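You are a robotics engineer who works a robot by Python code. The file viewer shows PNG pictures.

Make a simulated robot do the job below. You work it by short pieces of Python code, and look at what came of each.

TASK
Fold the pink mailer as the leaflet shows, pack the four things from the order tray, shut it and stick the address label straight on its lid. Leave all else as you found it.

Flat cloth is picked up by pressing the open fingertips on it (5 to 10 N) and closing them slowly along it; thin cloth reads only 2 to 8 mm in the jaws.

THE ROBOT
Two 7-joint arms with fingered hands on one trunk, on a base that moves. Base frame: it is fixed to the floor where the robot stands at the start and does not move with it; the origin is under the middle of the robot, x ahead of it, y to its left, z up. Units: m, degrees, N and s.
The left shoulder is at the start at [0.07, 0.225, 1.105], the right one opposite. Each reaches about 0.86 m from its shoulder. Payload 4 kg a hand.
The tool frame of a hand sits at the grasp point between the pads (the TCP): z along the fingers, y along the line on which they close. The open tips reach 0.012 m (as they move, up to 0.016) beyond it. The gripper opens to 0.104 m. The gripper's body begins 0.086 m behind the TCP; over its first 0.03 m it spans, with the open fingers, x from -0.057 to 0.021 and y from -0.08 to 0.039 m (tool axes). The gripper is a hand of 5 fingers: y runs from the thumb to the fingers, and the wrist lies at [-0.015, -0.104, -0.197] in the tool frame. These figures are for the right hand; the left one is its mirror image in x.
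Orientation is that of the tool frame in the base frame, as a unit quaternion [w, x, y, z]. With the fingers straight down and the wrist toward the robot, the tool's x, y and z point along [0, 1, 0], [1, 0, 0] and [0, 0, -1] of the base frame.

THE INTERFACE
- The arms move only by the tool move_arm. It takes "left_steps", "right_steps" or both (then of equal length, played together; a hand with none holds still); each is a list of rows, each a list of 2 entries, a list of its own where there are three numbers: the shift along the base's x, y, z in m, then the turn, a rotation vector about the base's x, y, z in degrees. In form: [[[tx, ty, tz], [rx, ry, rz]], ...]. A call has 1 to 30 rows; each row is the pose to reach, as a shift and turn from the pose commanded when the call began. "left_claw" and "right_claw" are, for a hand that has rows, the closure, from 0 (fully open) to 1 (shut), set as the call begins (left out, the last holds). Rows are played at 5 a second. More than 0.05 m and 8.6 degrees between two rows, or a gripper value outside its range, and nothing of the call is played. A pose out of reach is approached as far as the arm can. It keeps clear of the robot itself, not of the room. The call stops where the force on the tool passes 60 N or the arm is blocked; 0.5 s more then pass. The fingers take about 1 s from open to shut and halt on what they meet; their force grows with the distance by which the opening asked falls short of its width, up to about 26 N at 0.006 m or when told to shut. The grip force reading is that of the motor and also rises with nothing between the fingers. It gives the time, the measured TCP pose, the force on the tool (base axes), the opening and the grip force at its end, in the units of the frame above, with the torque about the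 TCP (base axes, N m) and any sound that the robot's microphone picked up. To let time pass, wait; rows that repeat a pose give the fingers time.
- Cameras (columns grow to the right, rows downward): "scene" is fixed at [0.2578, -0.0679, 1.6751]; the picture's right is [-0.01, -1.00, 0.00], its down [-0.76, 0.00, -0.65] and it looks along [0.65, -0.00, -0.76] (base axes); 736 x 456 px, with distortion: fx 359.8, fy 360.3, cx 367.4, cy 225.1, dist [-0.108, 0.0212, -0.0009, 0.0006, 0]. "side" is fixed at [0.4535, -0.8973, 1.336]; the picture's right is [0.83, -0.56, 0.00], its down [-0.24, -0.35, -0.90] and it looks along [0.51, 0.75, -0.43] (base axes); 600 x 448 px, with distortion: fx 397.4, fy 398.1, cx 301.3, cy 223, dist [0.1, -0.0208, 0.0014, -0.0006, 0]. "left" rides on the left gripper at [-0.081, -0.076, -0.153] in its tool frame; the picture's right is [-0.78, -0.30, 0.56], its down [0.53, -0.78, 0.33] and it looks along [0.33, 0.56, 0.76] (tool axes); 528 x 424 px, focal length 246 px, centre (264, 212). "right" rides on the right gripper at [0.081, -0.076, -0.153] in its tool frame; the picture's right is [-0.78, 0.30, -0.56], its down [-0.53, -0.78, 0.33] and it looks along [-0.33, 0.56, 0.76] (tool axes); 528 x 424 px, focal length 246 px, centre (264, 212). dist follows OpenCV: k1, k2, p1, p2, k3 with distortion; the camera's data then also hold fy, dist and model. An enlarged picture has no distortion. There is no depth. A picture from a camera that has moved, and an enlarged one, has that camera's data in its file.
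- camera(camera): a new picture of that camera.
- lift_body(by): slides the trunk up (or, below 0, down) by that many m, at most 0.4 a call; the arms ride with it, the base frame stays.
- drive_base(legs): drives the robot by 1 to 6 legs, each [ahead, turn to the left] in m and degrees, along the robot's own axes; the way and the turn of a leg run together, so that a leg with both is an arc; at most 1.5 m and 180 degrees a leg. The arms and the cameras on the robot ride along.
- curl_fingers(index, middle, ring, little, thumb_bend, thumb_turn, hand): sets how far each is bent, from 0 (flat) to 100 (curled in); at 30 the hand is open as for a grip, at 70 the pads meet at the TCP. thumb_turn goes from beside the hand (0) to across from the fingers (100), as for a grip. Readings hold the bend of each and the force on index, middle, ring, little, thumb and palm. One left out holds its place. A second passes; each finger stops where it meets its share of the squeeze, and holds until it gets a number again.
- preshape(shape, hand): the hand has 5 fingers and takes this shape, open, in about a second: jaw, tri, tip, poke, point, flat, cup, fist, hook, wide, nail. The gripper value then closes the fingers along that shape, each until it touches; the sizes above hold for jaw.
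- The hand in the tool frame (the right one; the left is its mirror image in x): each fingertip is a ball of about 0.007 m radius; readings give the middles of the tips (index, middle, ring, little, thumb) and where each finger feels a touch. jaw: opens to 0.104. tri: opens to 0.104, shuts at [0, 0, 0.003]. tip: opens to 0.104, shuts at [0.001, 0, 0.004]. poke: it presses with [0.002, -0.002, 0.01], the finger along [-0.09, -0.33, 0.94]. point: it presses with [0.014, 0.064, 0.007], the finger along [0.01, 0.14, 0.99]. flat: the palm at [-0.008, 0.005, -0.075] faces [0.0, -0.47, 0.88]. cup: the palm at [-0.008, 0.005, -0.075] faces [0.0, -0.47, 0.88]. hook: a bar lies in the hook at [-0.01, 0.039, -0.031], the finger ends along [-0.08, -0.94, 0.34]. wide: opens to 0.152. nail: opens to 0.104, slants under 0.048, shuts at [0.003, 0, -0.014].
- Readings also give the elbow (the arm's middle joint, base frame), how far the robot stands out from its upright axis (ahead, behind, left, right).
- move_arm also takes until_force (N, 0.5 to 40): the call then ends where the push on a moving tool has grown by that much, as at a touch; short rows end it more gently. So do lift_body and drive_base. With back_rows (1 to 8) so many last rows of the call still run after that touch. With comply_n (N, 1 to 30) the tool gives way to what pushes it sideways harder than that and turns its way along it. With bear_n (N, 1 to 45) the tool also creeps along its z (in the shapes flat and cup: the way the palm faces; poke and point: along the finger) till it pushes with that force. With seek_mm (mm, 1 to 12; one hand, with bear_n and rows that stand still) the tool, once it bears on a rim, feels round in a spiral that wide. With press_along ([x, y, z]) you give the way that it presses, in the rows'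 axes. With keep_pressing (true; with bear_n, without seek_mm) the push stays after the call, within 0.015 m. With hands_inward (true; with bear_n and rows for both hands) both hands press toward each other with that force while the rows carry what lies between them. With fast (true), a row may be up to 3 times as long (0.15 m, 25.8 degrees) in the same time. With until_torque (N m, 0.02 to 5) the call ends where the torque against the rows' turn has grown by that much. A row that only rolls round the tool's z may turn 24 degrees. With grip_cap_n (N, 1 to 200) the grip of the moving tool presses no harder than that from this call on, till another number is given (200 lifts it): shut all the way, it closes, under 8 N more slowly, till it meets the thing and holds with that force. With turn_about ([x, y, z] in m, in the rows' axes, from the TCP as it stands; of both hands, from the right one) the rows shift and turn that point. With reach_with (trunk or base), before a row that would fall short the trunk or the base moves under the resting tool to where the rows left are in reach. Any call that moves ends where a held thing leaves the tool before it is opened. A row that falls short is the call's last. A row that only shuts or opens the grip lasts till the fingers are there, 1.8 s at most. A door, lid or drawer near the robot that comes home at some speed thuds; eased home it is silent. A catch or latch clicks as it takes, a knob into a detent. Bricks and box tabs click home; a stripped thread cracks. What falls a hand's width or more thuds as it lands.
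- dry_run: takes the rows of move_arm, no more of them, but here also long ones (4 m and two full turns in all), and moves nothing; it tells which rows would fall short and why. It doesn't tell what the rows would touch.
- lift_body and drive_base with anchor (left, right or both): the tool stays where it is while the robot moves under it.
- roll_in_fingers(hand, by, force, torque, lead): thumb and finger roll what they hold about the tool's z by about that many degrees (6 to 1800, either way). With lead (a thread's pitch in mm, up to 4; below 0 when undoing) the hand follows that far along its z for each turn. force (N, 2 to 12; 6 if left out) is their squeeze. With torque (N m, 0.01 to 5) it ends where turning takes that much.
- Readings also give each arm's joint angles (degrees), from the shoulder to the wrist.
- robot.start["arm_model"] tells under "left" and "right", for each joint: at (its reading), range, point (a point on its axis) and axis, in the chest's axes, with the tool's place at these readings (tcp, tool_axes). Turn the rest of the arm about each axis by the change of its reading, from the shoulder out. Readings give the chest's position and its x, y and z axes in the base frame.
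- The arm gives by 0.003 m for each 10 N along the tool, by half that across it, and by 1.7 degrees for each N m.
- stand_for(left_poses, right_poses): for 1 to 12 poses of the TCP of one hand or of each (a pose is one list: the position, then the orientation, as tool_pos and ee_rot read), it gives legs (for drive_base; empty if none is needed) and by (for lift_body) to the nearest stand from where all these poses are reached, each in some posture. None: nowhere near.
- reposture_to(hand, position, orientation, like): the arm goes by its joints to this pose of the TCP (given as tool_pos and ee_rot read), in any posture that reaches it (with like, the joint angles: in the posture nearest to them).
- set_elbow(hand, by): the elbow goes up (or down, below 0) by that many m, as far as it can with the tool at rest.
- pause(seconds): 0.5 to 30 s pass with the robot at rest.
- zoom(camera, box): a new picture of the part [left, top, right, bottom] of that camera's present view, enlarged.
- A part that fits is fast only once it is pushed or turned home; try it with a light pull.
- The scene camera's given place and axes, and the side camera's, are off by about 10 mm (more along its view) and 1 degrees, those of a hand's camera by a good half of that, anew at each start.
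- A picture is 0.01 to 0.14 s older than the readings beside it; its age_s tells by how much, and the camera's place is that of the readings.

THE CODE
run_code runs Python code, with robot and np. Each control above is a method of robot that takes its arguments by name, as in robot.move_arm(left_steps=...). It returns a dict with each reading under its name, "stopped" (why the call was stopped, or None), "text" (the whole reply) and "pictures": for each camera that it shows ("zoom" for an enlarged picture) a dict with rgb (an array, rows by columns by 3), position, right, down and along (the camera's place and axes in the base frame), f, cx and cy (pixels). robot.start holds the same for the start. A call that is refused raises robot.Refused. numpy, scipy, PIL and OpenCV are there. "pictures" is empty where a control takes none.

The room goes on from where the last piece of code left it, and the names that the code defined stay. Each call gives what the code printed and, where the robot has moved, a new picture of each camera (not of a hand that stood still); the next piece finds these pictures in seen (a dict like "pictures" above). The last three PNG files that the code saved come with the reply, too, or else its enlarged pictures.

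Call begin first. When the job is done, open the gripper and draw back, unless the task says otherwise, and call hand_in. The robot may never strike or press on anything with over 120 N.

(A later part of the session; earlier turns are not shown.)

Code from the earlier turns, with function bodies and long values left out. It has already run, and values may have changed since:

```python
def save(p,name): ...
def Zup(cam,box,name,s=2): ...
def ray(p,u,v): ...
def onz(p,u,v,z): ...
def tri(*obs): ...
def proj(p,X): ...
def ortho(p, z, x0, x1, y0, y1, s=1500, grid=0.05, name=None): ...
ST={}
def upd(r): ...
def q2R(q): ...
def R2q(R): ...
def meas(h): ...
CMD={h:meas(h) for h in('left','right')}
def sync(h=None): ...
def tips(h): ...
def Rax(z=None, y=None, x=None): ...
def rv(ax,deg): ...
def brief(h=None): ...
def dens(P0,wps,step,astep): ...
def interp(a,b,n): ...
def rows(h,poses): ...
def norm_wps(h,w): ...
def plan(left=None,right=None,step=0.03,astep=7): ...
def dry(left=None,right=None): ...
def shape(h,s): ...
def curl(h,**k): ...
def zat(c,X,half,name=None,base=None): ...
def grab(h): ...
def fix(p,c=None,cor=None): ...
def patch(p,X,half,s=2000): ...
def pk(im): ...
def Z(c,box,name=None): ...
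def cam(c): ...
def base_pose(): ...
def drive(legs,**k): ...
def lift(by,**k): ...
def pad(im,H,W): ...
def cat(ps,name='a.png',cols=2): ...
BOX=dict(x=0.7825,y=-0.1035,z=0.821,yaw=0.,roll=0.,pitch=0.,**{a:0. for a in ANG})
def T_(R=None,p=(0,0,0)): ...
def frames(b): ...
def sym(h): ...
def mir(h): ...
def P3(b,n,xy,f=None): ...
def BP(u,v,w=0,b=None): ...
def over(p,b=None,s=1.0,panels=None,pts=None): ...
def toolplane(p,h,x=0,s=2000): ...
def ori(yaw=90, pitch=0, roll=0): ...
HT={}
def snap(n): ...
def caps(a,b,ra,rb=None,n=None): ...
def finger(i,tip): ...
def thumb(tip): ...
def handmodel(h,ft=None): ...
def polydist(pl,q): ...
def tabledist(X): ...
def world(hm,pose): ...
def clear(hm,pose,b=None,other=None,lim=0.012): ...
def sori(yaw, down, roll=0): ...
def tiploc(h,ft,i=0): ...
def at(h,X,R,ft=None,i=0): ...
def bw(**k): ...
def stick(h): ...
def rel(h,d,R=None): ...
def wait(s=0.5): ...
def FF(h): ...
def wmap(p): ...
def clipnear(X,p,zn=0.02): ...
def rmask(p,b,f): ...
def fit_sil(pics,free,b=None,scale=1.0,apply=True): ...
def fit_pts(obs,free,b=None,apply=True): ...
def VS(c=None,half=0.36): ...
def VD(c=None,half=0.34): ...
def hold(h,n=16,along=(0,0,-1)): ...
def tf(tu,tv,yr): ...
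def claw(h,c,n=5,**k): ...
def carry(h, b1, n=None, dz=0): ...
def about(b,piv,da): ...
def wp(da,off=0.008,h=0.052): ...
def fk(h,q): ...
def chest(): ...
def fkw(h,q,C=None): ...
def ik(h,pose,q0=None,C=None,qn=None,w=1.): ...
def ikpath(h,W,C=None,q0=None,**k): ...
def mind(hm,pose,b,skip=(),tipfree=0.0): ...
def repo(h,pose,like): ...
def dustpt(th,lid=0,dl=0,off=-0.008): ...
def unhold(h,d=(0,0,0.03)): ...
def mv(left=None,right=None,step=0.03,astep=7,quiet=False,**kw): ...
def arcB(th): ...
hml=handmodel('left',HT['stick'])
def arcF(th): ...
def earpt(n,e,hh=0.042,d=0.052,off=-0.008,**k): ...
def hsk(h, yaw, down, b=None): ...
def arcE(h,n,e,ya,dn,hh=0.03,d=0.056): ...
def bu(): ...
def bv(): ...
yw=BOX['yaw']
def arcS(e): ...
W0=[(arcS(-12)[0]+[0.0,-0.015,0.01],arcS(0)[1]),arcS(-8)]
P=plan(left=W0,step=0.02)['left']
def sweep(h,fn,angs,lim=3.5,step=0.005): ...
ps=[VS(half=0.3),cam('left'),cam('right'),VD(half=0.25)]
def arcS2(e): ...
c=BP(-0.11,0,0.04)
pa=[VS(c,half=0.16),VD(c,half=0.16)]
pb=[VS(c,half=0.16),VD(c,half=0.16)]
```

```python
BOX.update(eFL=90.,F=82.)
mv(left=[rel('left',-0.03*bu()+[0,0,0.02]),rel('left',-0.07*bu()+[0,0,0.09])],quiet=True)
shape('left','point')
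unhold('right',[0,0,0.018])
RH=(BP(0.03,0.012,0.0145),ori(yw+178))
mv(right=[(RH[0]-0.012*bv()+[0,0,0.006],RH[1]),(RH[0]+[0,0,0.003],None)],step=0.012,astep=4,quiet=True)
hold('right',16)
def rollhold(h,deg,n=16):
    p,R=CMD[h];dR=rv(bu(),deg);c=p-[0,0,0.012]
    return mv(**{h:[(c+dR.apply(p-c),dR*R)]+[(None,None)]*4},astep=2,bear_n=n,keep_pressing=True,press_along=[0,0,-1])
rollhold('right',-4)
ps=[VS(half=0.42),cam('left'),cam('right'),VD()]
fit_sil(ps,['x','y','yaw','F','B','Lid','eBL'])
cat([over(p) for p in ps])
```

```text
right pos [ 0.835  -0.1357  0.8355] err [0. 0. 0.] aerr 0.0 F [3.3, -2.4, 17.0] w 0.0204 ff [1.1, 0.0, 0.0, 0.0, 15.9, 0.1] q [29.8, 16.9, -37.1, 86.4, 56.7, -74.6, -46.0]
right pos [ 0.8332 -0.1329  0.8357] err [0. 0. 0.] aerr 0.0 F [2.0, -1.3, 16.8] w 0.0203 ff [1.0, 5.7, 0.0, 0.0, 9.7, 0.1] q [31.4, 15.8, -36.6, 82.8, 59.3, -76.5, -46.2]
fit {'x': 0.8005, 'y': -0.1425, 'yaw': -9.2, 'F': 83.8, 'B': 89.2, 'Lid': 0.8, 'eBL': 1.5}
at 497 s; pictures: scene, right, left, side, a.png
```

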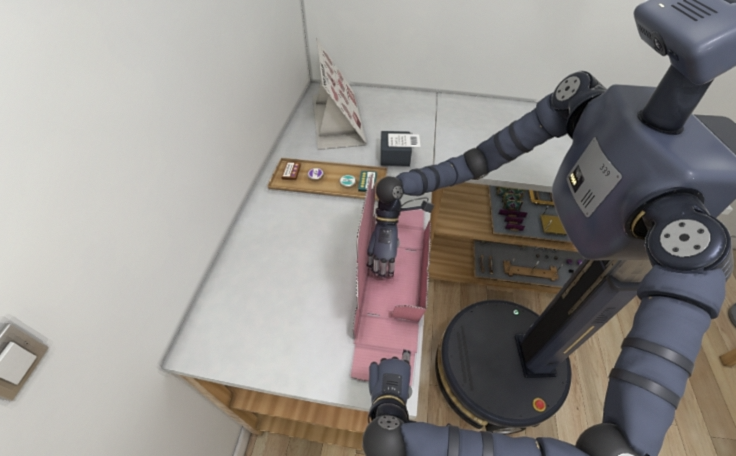

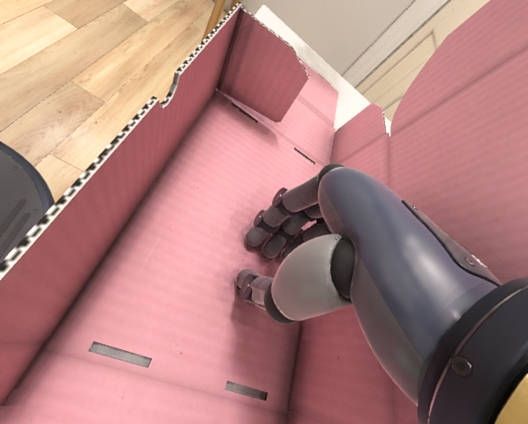

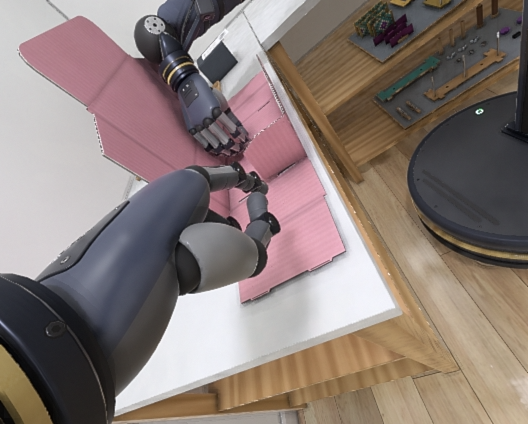

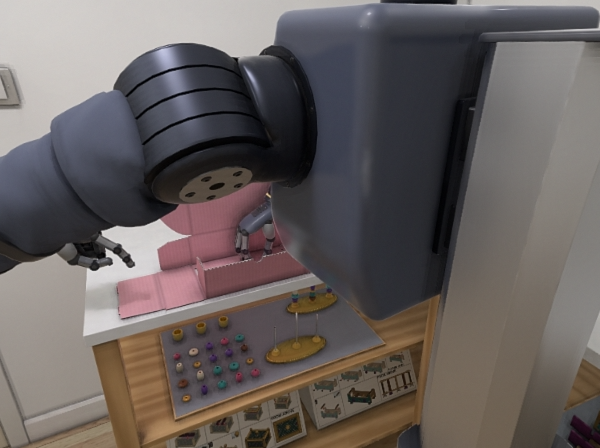

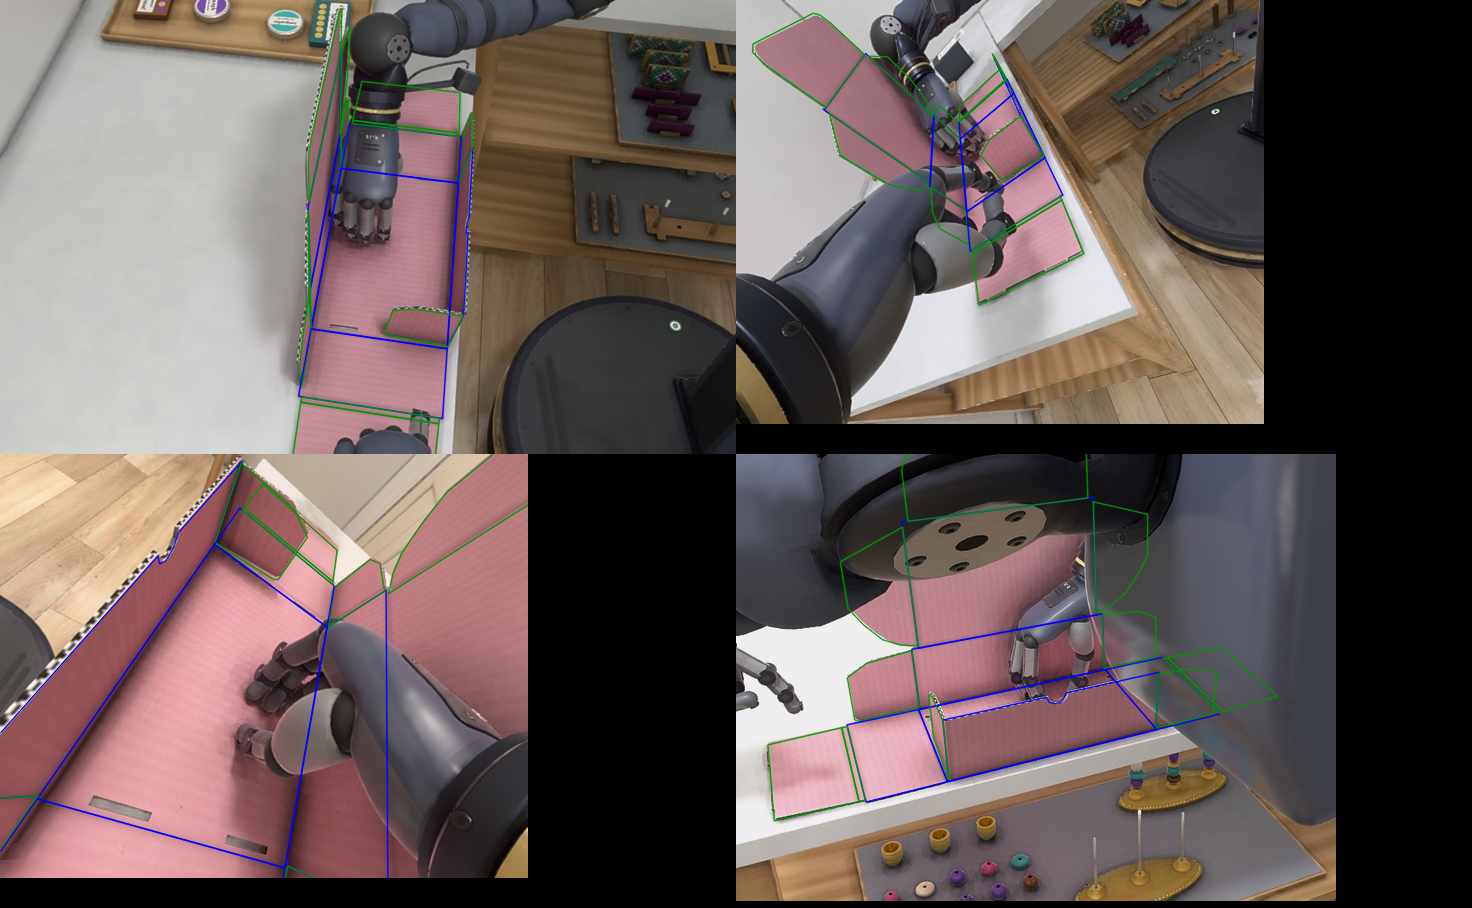

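```python
yw=BOX['yaw'];hml=handmodel('left');hmr=handmodel('right')
def arcB2(e,d=0.053): return at('left',earpt('eBL',e,0.034,d,B=89),hsk('left',np.interp(e,[0,118],(-8,-45)),52),HT['point'])
w0=arcB2(-9)
W0=[(w0[0]-0.07*bu()-0.04*bv()+[0,0,0.05],w0[1]),(w0[0]-0.04*bu(),None),w0]
P=plan(left=W0,step=0.02)['left'];print([clear(hml,w) for w in P]);print(clear(hml,arcB2(124),bw(eBL=124),(hmr,meas('right'))))
print(dry(left=W0+[arcB2(e) for e in(30,60,90,124)]))
mv(left=W0[:2]);mv(left=W0[2],step=0.008)
ok=sweep('left',arcB2,[8,20,35,50,70,90])
c=BP(-0.11,0,0.04);print(tips('left')[0]-earpt('eBL',90,0.034,0.053,B=89))
cat([over(p,bw(eBL=90),panels=['eFL','eBL','base','F','B']) for p in [VS(c,half=0.16),VD(c,half=0.16),cam('right'),cam('left')]])
```

```text
[{}, {}, {}, {}, {}, {}, {}, {}, {}, {}, {}, {}, {}, {}, {}, {}, {}, {'eBL': 'index 10'}, {'eBL': 'thumb 4'}]
{'eBL': 'index 0'}
every row is in reach
left fingertips at the last pose, as now bent (base frame): [[0.713, -0.099, 0.858], [0.626, -0.097, 0.888], [0.614, -0.086, 0.882], [0.608, -0.075, 0.878], [0.681, -0.108, 0.88]]
left pos [ 0.5849 -0.0744  0.8475] err [ 1.7 -0.3  1.5] aerr 0.5 F [-0.2, 1.0, -0.3] w 0.0957 ff [0.0, 0.0, 0.0, 0.1, 0.0, 0.1] q [40.7, 50.3, -60.8, 76.7, 110.1, -35.8, -10.6]
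left pos [ 0.6221 -0.0797  0.8484] err [-0.6  0.8  2.4] aerr 0.4 F [-1.1, -0.2, 0.6] w 0.0957 ff [0.1, 0.0, 0.0, 0.0, 0.0, 0.0] q [42.9, 49.3, -66.1, 81.1, 104.4, -30.8, -2.1]
8 [-0.1 -0.3  0.6] 0.4 | 20 [0.6 2.4 0.3] 1.1 | 35 [ 0.4  1.  -0.3] 1.3 | 50 [-0.8  0.9  0. ] 1.2 | 70 [-0.8  0.8  0.3] 0.9 | 90 [-0.6 -1.1 -0.5] 0.9 | 
[ 0.0009 -0.0004  0.002 ]
at 513 s; pictures: scene, left, side, a.png
```

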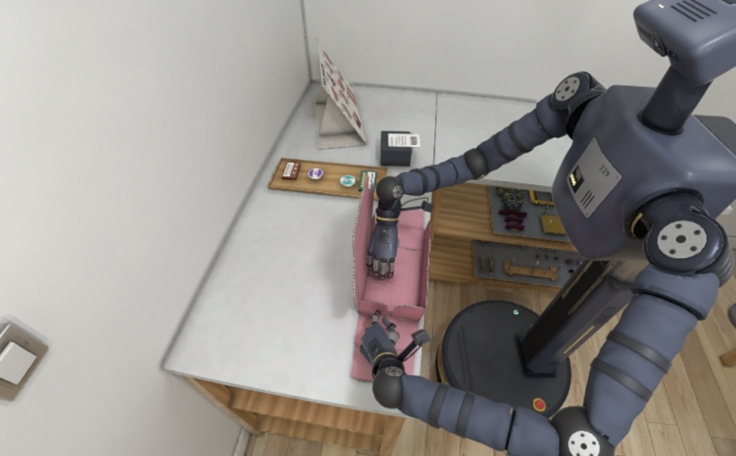

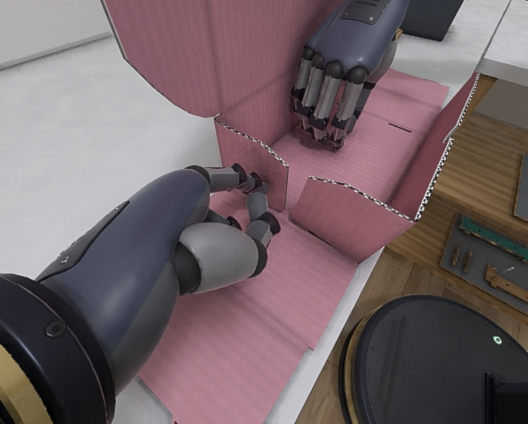

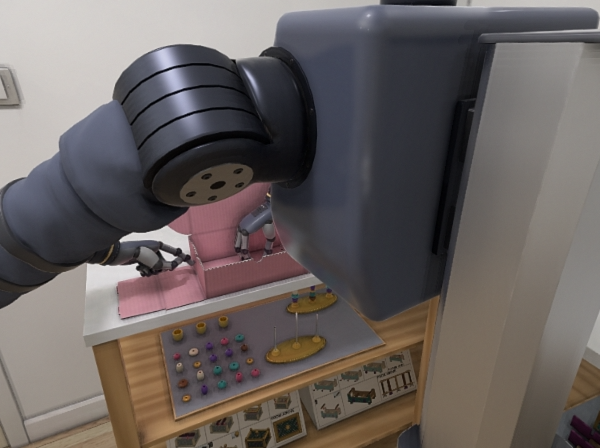

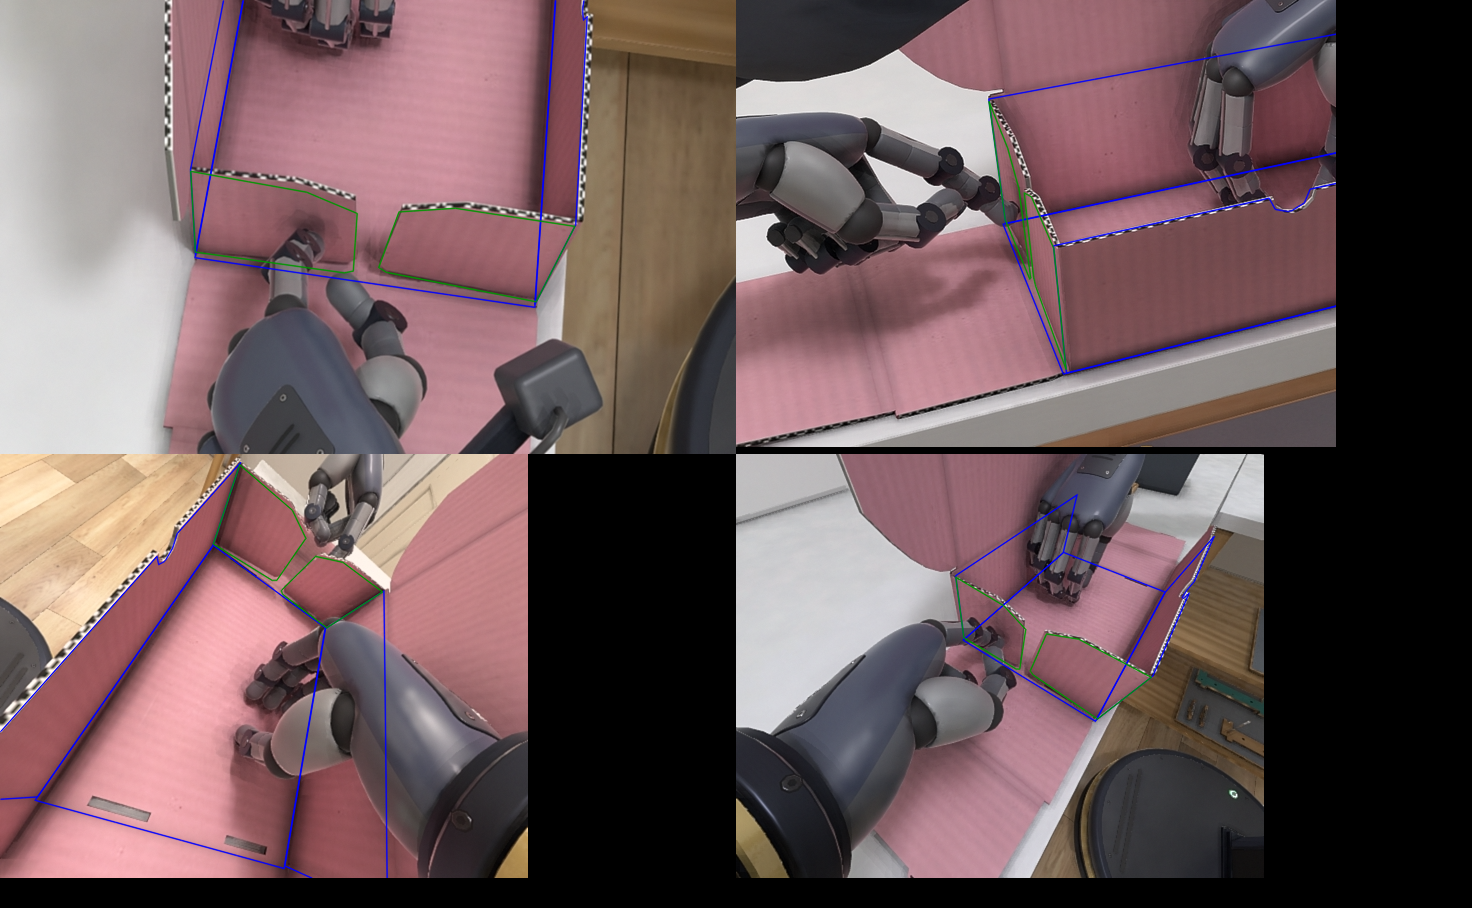

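```python
mv(left=[arcB2(e) for e in(100,111,121)],step=0.004,astep=3,quiet=True);wait();print(ST['left_finger forces'])
pa=[VS(c,half=0.16),VD(c,half=0.16)]
mv(left=[arcB2(e) for e in(108,95,80,65)],step=0.005,quiet=True);wait(1)
mv(left=rel('left',-0.05*bu()+[0,0,0.03]),quiet=True)
pb=[VS(c,half=0.16),VD(c,half=0.16)]
cat([over(p,bw(eBL=122),panels=['eFL','eBL','base','F','B']) for p in pa]+[over(p,bw(eBL=89),panels=['eFL','eBL','base','F','B']) for p in pb])
```

```text
[0.9, 0.0, 0.0, 0.1, 0.1, 0.1]
at 520 s; pictures: scene, left, side, a.png
```

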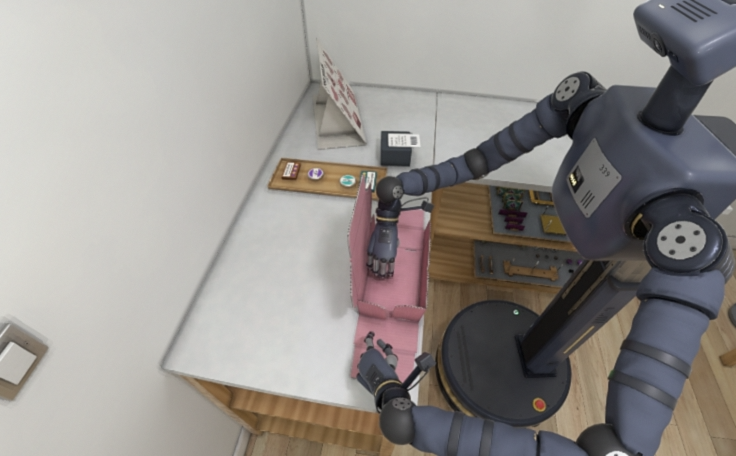

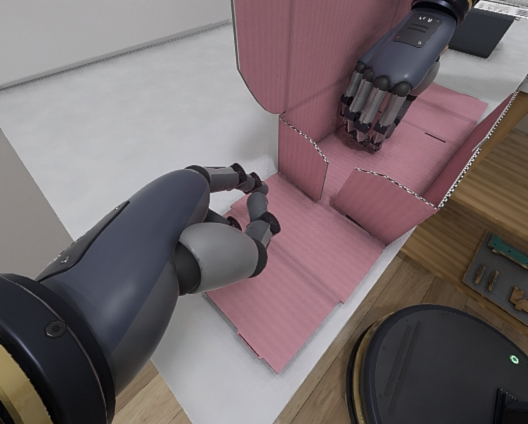

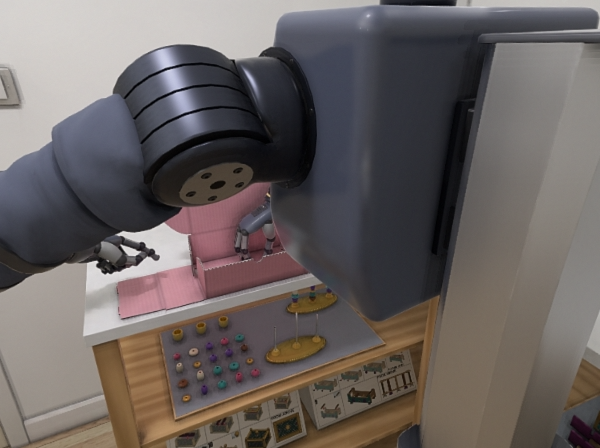

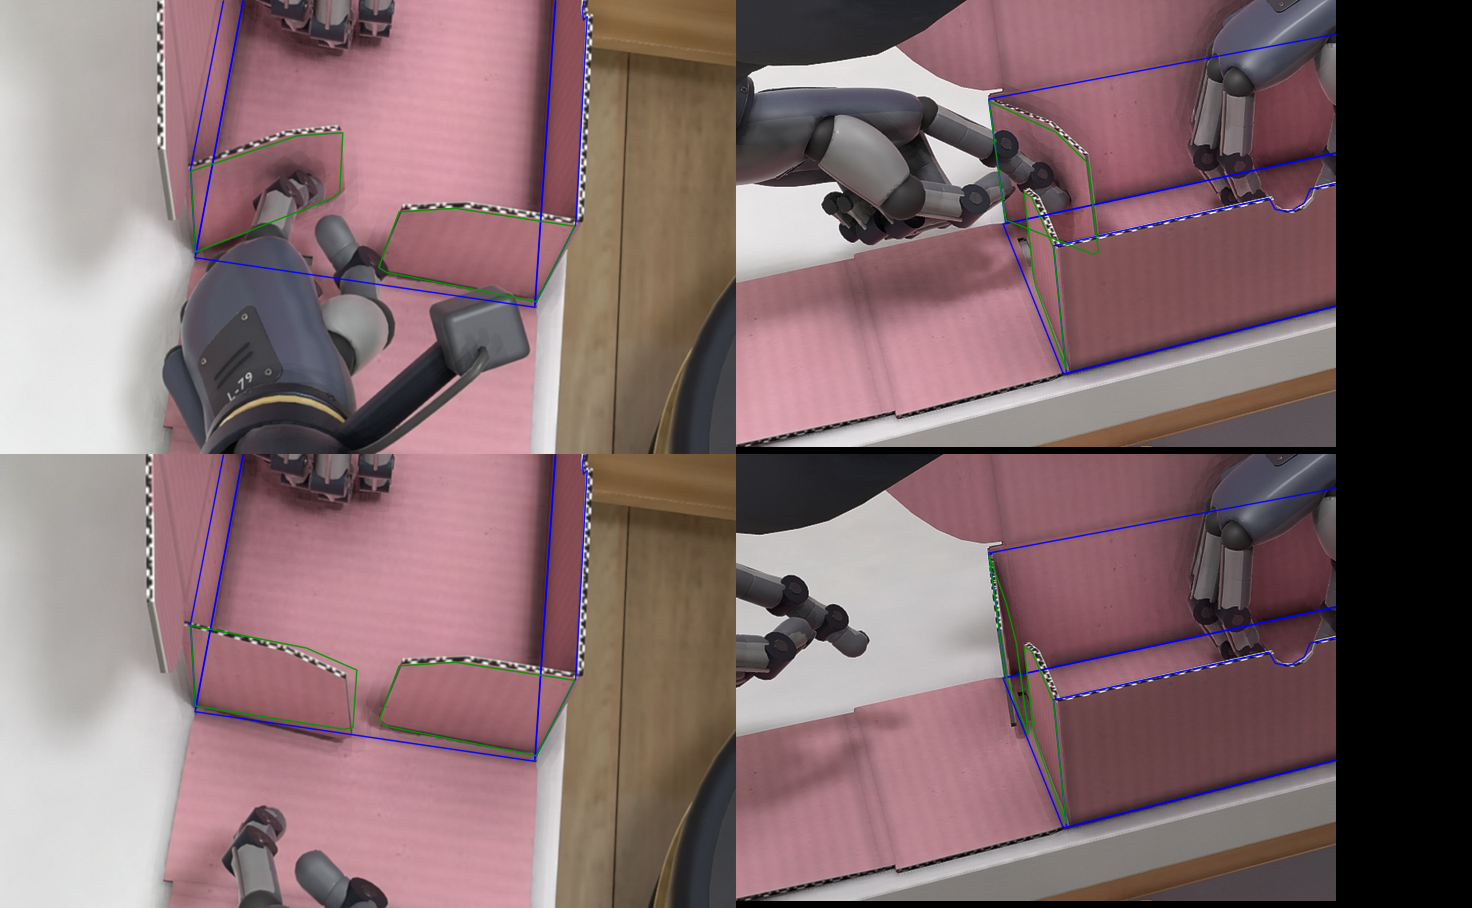

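```python
def arcB3(e,d=0.05): return at('left',earpt('eBL',e,0.034,d,B=87),hsk('left',np.interp(e,[60,125],(-35,-50)),52),HT['point'])
print(clear(hml,arcB3(129),bw(eBL=129,B=87),(hmr,meas('right'))))
mv(left=arcB3(66),step=0.015,quiet=True)
mv(left=[arcB3(e) for e in(85,100,111,120,129)],step=0.004,astep=3,quiet=True);wait(1);print(ST['left_finger forces'])
pa=[VS(c,half=0.16),VD(c,half=0.16)]
mv(left=[arcB3(e) for e in(118,108,95,80,65)],step=0.005,quiet=True);wait(1)
mv(left=rel('left',-0.05*bu()+[0,0,0.03]),quiet=True)
pb=[VS(c,half=0.16),VD(c,half=0.16)]
cat([over(p,bw(eBL=129,B=86),panels=['eFL','eBL','base','F','B']) for p in pa]+[over(p,bw(eBL=88,B=86),panels=['eFL','eBL','base','F','B']) for p in pb])
```

```text
{'DL': 'palm 9', 'eBL': 'index -1'}
[1.0, 0.0, 0.0, 0.1, 0.0, 0.0]
at 530 s; pictures: scene, left, side, a.png
```

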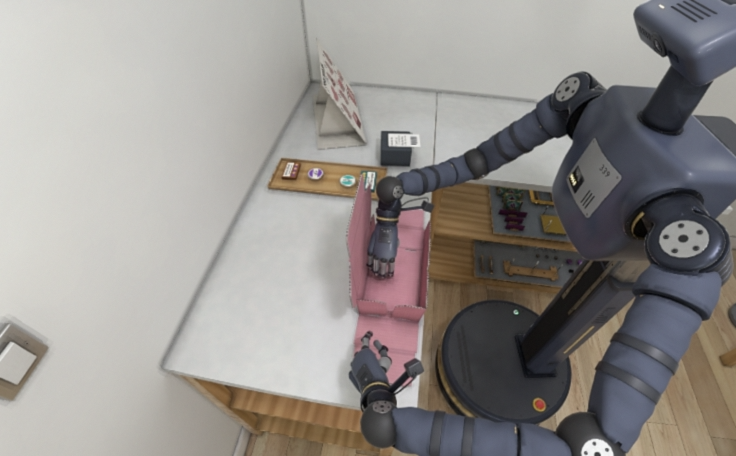

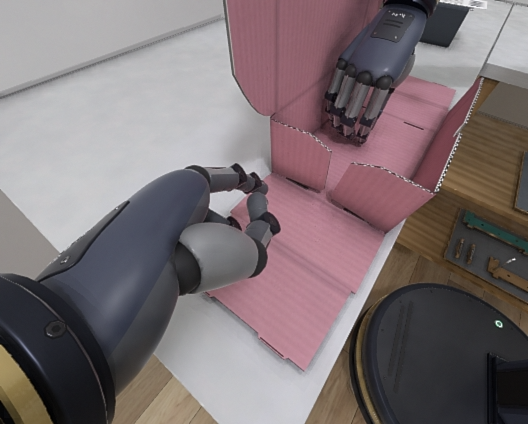

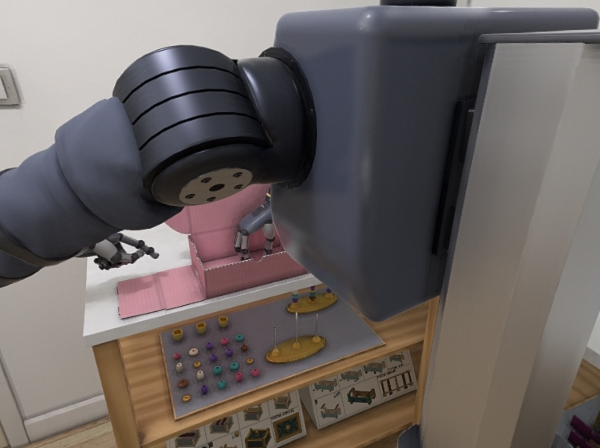

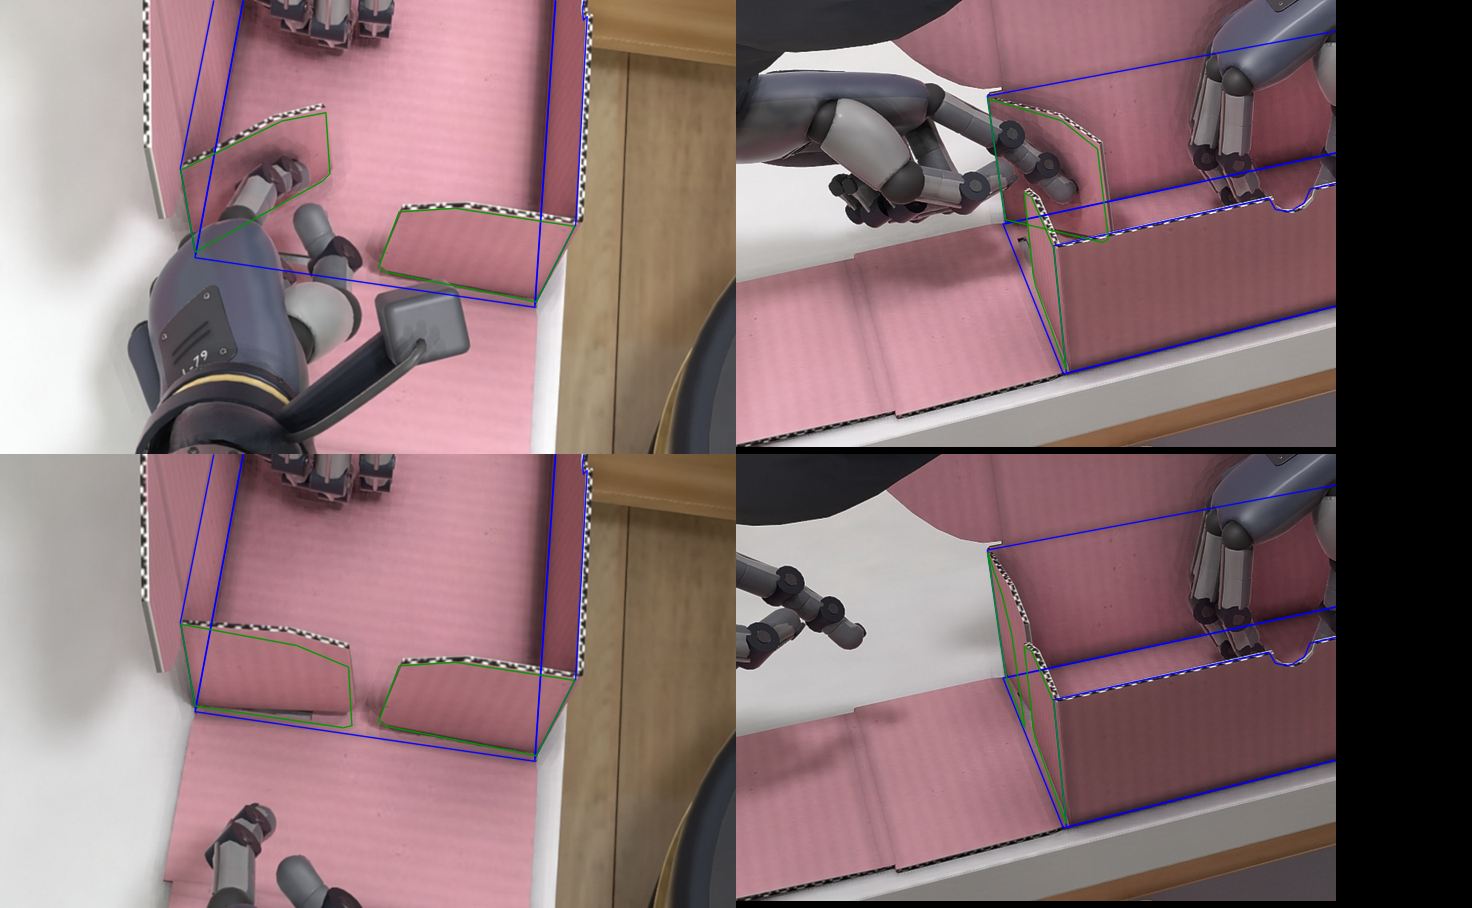

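```python
BOX.update(eBL=96.,B=86.)
unhold('right',[0,0,0.02])
mv(right=[rel('right',-0.03*bv()),rel('right',-0.03*bv()+[0,0,0.10]),rel('right',-0.03*bv()+0.2*bu()+[0,0,0.11])],quiet=True)
mv(left=rel('left',[-0.02,0,0.10]),quiet=True)
shape('left','jaw');claw('left',0.8);shape('right','point')
ps=[VS(half=0.42),cam('left'),cam('right'),VD()]
fit_sil(ps,['x','y','yaw','F','B','Lid']);yw=BOX['yaw']
hml=handmodel('left');hmr=handmodel('right')
LH=(BP(-0.02,-0.015,0.0145),ori(yw+15));print(clear(hml,LH,bw(B=92)))
ikpath('left',[(LH[0]+[0,0,0.12],LH[1]),LH],q0=ST['left_joint angles'])
def arcR(n,e,d=0.052):
    ya=np.interp(e,[0,118],(-8,-45) if n=='eBR' else (-5,-30))
    return at('right',earpt(n,e,0.034,d),hsk('right',ya,52),HT['point'])
for n in('eBR','eFR'):
    for e in(-9,0,45,90,125):print(n,e,clear(hmr,arcR(n,e),bw(**{n:max(e,0)}),(hml,LH)))
    ikpath('right',[arcR(n,e) for e in(-9,60,125)],q0=ST['right_joint angles'],qn=[10,50,-20,80,80,-50,-20])
cat([over(p) for p in ps])
```

```text
fit {'x': 0.8018, 'y': -0.1418, 'yaw': -9.0, 'F': 83.2, 'B': 86.0, 'Lid': -0.8}
{'base': 'middle 2', 'table': 'middle 4'}
left [ 57.  31. -65. 100.  79. -66. -25.] err 0.0 margin 44 elbow [ 0.41 -0.31  1.11]
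left [ 39.  24. -56.  89.  67. -64. -39.] err 0.0 margin 47 elbow [ 0.45 -0.36  1.02]
eBR -9 {'eBR': 'index 1'}
eBR 0 {'eBR': 'index -5'}
eBR 45 {'eBR': 'index 0'}
eBR 90 {'eBR': 'index -1'}
eBR 125 {'eBR': 'index -1'}
right [  4.  38. -17. 102.  58. -45.  26.] err 0.0 margin 42 elbow [ 1.22 -0.54  0.99]
right [  7.  47. -24. 101.  81. -47.   3.] err 0.0 margin 43 elbow [ 1.25 -0.53  1.03]
right [ 20.  38. -31.  89.  88. -62. -13.] err 0.0 margin 53 elbow [ 1.22 -0.47  1.01]
eFR -9 {'eFR': 'index 6'}
eFR 0 {'eFR': 'index -2'}
eFR 45 {'eFR': 'index -1'}
eFR 90 {'eFR': 'index -1'}
eFR 125 {'eFR': 'index -0'}
right [-31.  55. -21. 131.  14. -27.  71.] err 0.0 margin 13 elbow [ 1.28 -0.66  1.08]
right [-14.  52. -20. 120.  59. -34.  28.] err 0.0 margin 24 elbow [ 1.27 -0.61  1.05]
right [  1.  47. -29. 113.  69. -44.  15.] err 0.0 margin 31 elbow [ 1.25 -0.55  1.02]
at 542 s; pictures: scene, right, left, side, a.png
```

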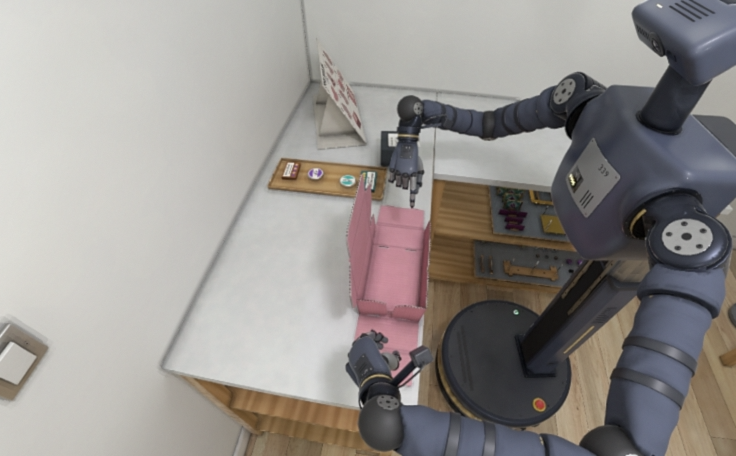

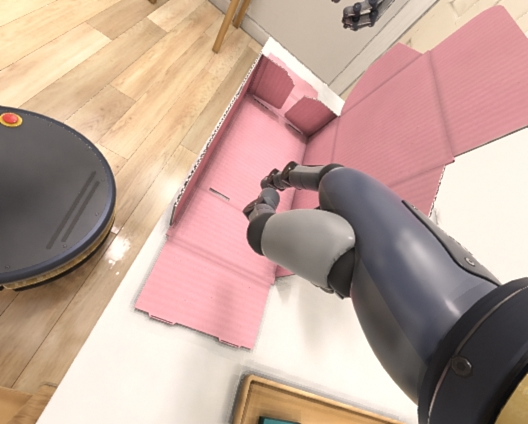

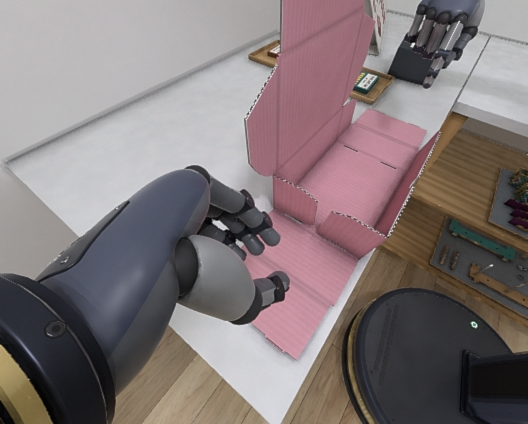

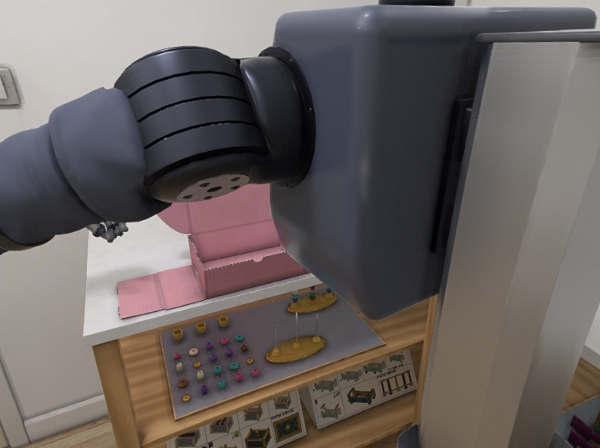

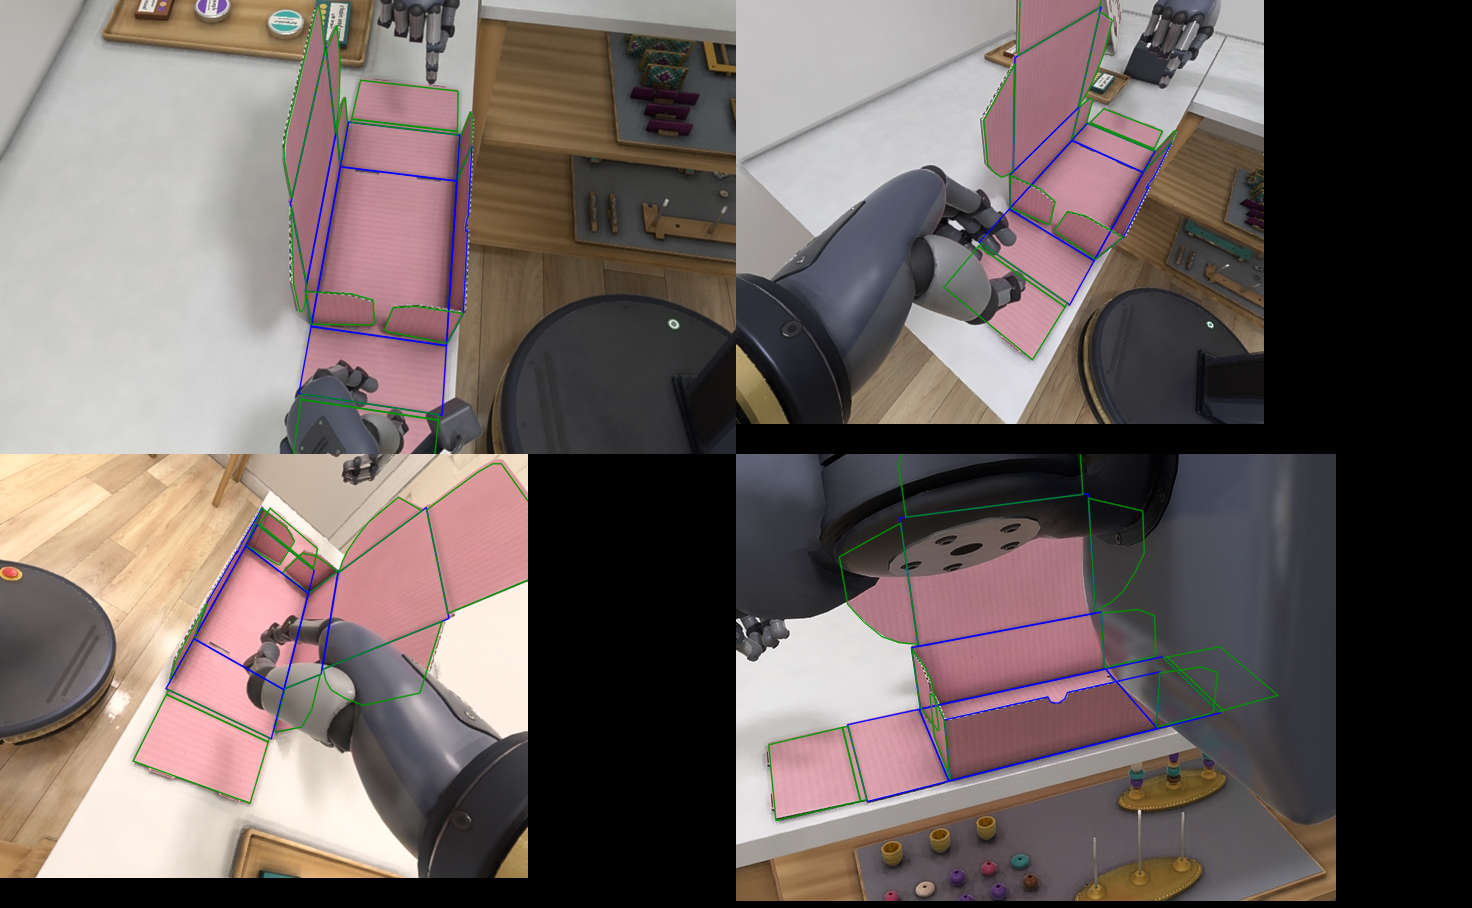

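```python
def pathcheck(h,W,hm=None,b=None,other=None,lim=0.008):
    hm=hm or handmodel(h);P=plan(**{h:W},step=0.015,astep=5)[h];out={}
    for i,w in enumerate(P):
        for k,v in clear(hm,w,b,other,lim).items():
            d=float(v.split()[1])
            if k not in out or d<out[k][0]: out[k]=(d,v.split()[0],'%d/%d'%(i+1,len(P)))
    print(h,'path',out);return out
W=[(LH[0]-0.16*bu()-0.02*bv()+[0,0,0.13],LH[1]),(LH[0]+[0,0,0.12],None),(LH[0]+[0,0,0.004],None)]
pathcheck('left',W);mv(left=W[:2],quiet=True);mv(left=W[2],step=0.015);hold('left',16)
w0=arcR('eBR',-12)
W0=[(w0[0]+0.07*bu()-0.04*bv()+[0,0,0.05],w0[1]),(w0[0]+0.04*bu(),None),w0]
pathcheck('right',W0)
mv(right=W0[:2]);mv(right=W0[2],step=0.008)
ok=sweep('right',lambda e:arcR('eBR',e),[8,20,35,55,75,95])
c=BP(0.11,0,0.04)
cat([over(p,bw(eBR=95),panels=['eFR','eBR','base','F','B']) for p in [VS(c,half=0.16),cam('right'),cam('left')]])
```

```text
left path {'base': (6.0, 'middle', '30/30'), 'table': (8.0, 'middle', '30/30')}
left pos [ 0.7796 -0.152   0.8391] err [-0.1  1.4 -0.4] aerr 0.2 F [-0.5, 0.8, 0.1] w 0.0204 ff [0.0, 0.1, 0.1, 0.0, 0.0, 0.0] q [50.5, 29.3, -73.0, 88.9, 76.6, -53.2, -35.0]
left pos [ 0.7837 -0.1521  0.8339] err [0. 0. 0.] aerr 0.0 F [3.7, -0.5, 13.4] w 0.02 ff [13.0, 0.0, 0.0, 0.0, 0.0, 0.0] q [49.9, 28.8, -72.9, 87.9, 76.8, -52.4, -36.0]
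right path {'eBR': (4.0, 'index', '26/26')}
right pos [ 1.0313 -0.1396  0.8449] err [3.  0.5 0. ] aerr 0.4 F [0.3, 0.5, -0.4] w 0.096 ff [0.1, 0.0, 0.0, 0.0, 0.1, 0.0] q [0.1, 24.7, 2.7, 98.9, 58.7, -59.5, 7.7]
right pos [ 0.988  -0.1334  0.8463] err [-0.8  0.5  1.4] aerr 0.3 F [0.6, 1.1, -0.4] w 0.096 ff [0.0, 0.1, 0.0, 0.0, 0.0, 0.0] q [1.4, 21.3, -1.1, 100.8, 52.4, -59.1, 12.3]
8 [ 0.5  1.  -0.8] 0.4 | 20 [0.1 1.9 0.7] 1.0 | 35 [0.7 1.1 0.4] 1.4 | 55 [ 1.5  0.7 -0.7] 1.2 | 75 [ 0.9 -0.7 -0.1] 1.1 | 95 [ 0.9  0.  -0.5] 0.8 |
at 566 s; pictures: scene, right, left, side, a.png
```

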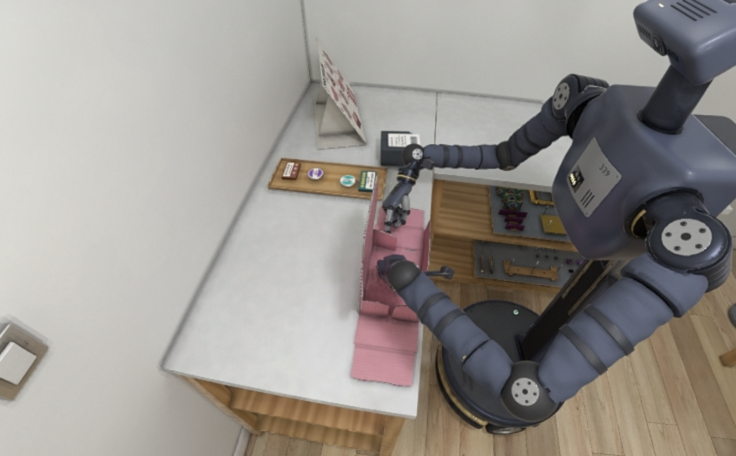

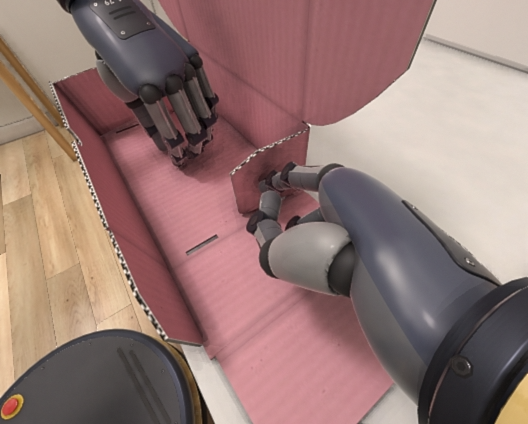

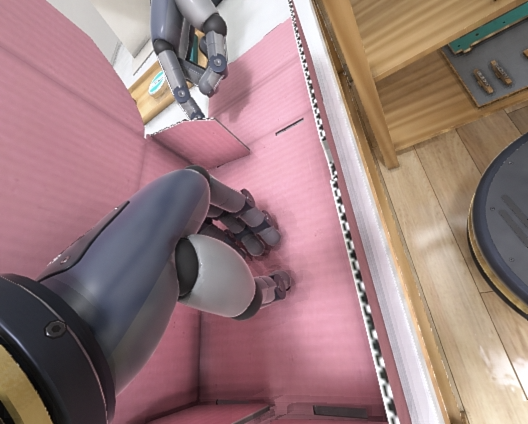

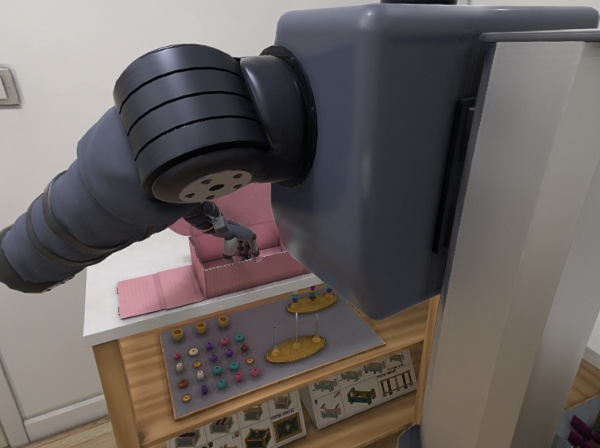

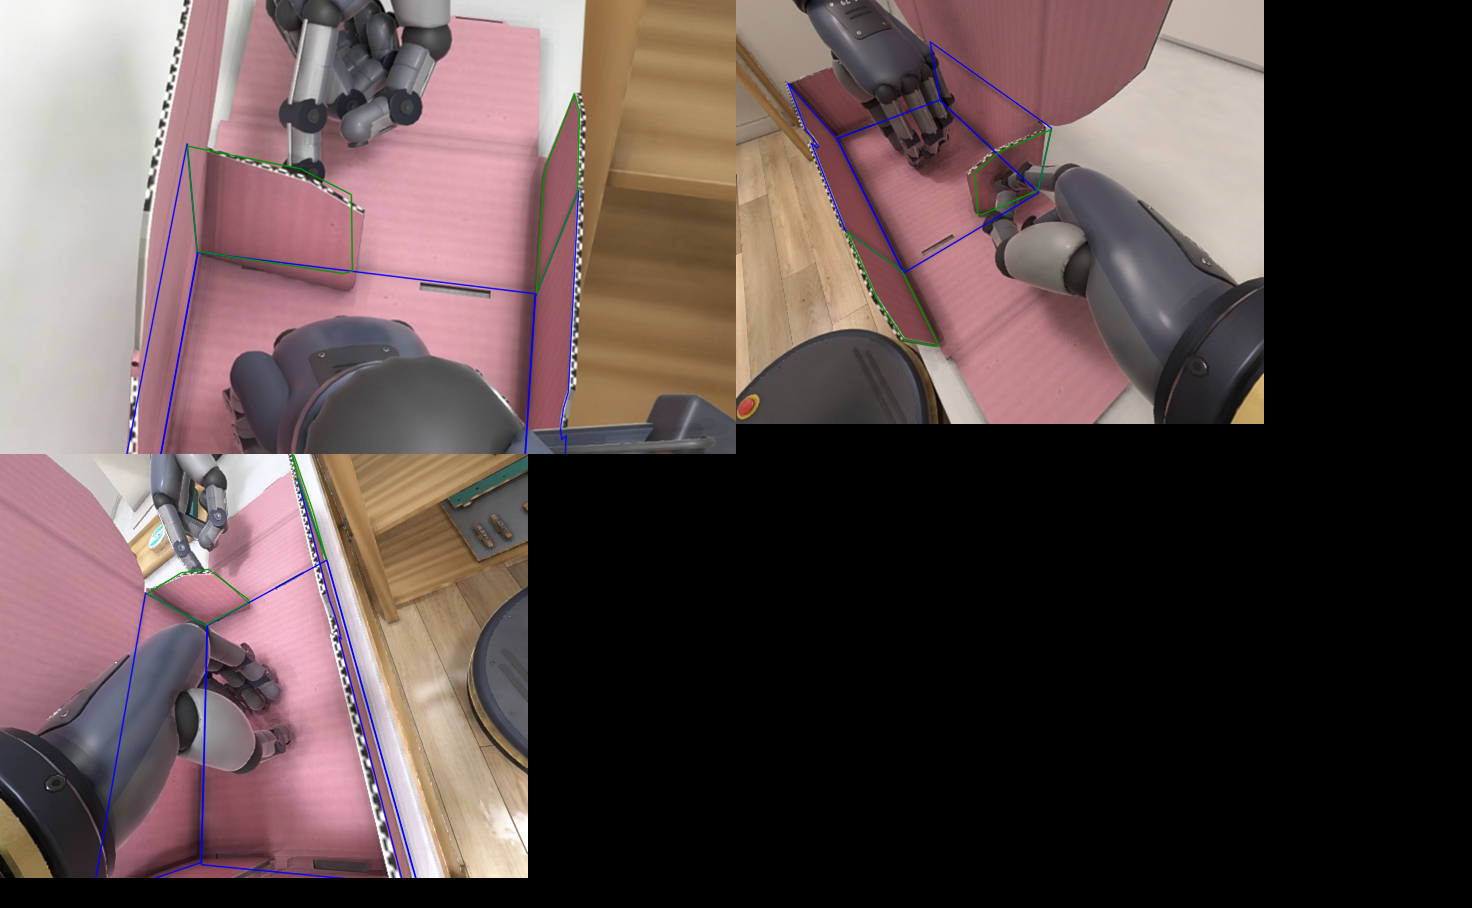

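```python
BOX['B']=90.
mv(right=[arcR('eBR',e) for e in(107,119)],step=0.004,astep=3,quiet=True);wait(0.8)
pa=VS(c,half=0.16)
mv(right=[arcR('eBR',e) for e in(107,95,80,65)],step=0.005,quiet=True);wait(1)
pb=VS(c,half=0.16);BOX['eBR']=89.
w0=arcR('eFR',-14)
W0=[rel('right',0.07*bu()+[0,0,0.02]),(w0[0]+0.06*bu()+[0,0,0.015],w0[1]),w0]
pathcheck('right',W0);print(dry(right=W0+[arcR('eFR',e) for e in(0,30,60,90,122)]))
PN=['eFR','eBR','base','F','B']
cat([over(pa,bw(eBR=124),panels=PN),over(pb,panels=PN)])
```

```text
right path {}
every row is in reach
right fingertips at the last pose, as now bent (base frame): [[0.89, -0.19, 0.862], [0.966, -0.235, 0.893], [0.98, -0.231, 0.887], [0.991, -0.227, 0.883], [0.913, -0.214, 0.886]]
at 572 s; pictures: scene, right, side, a.png
```

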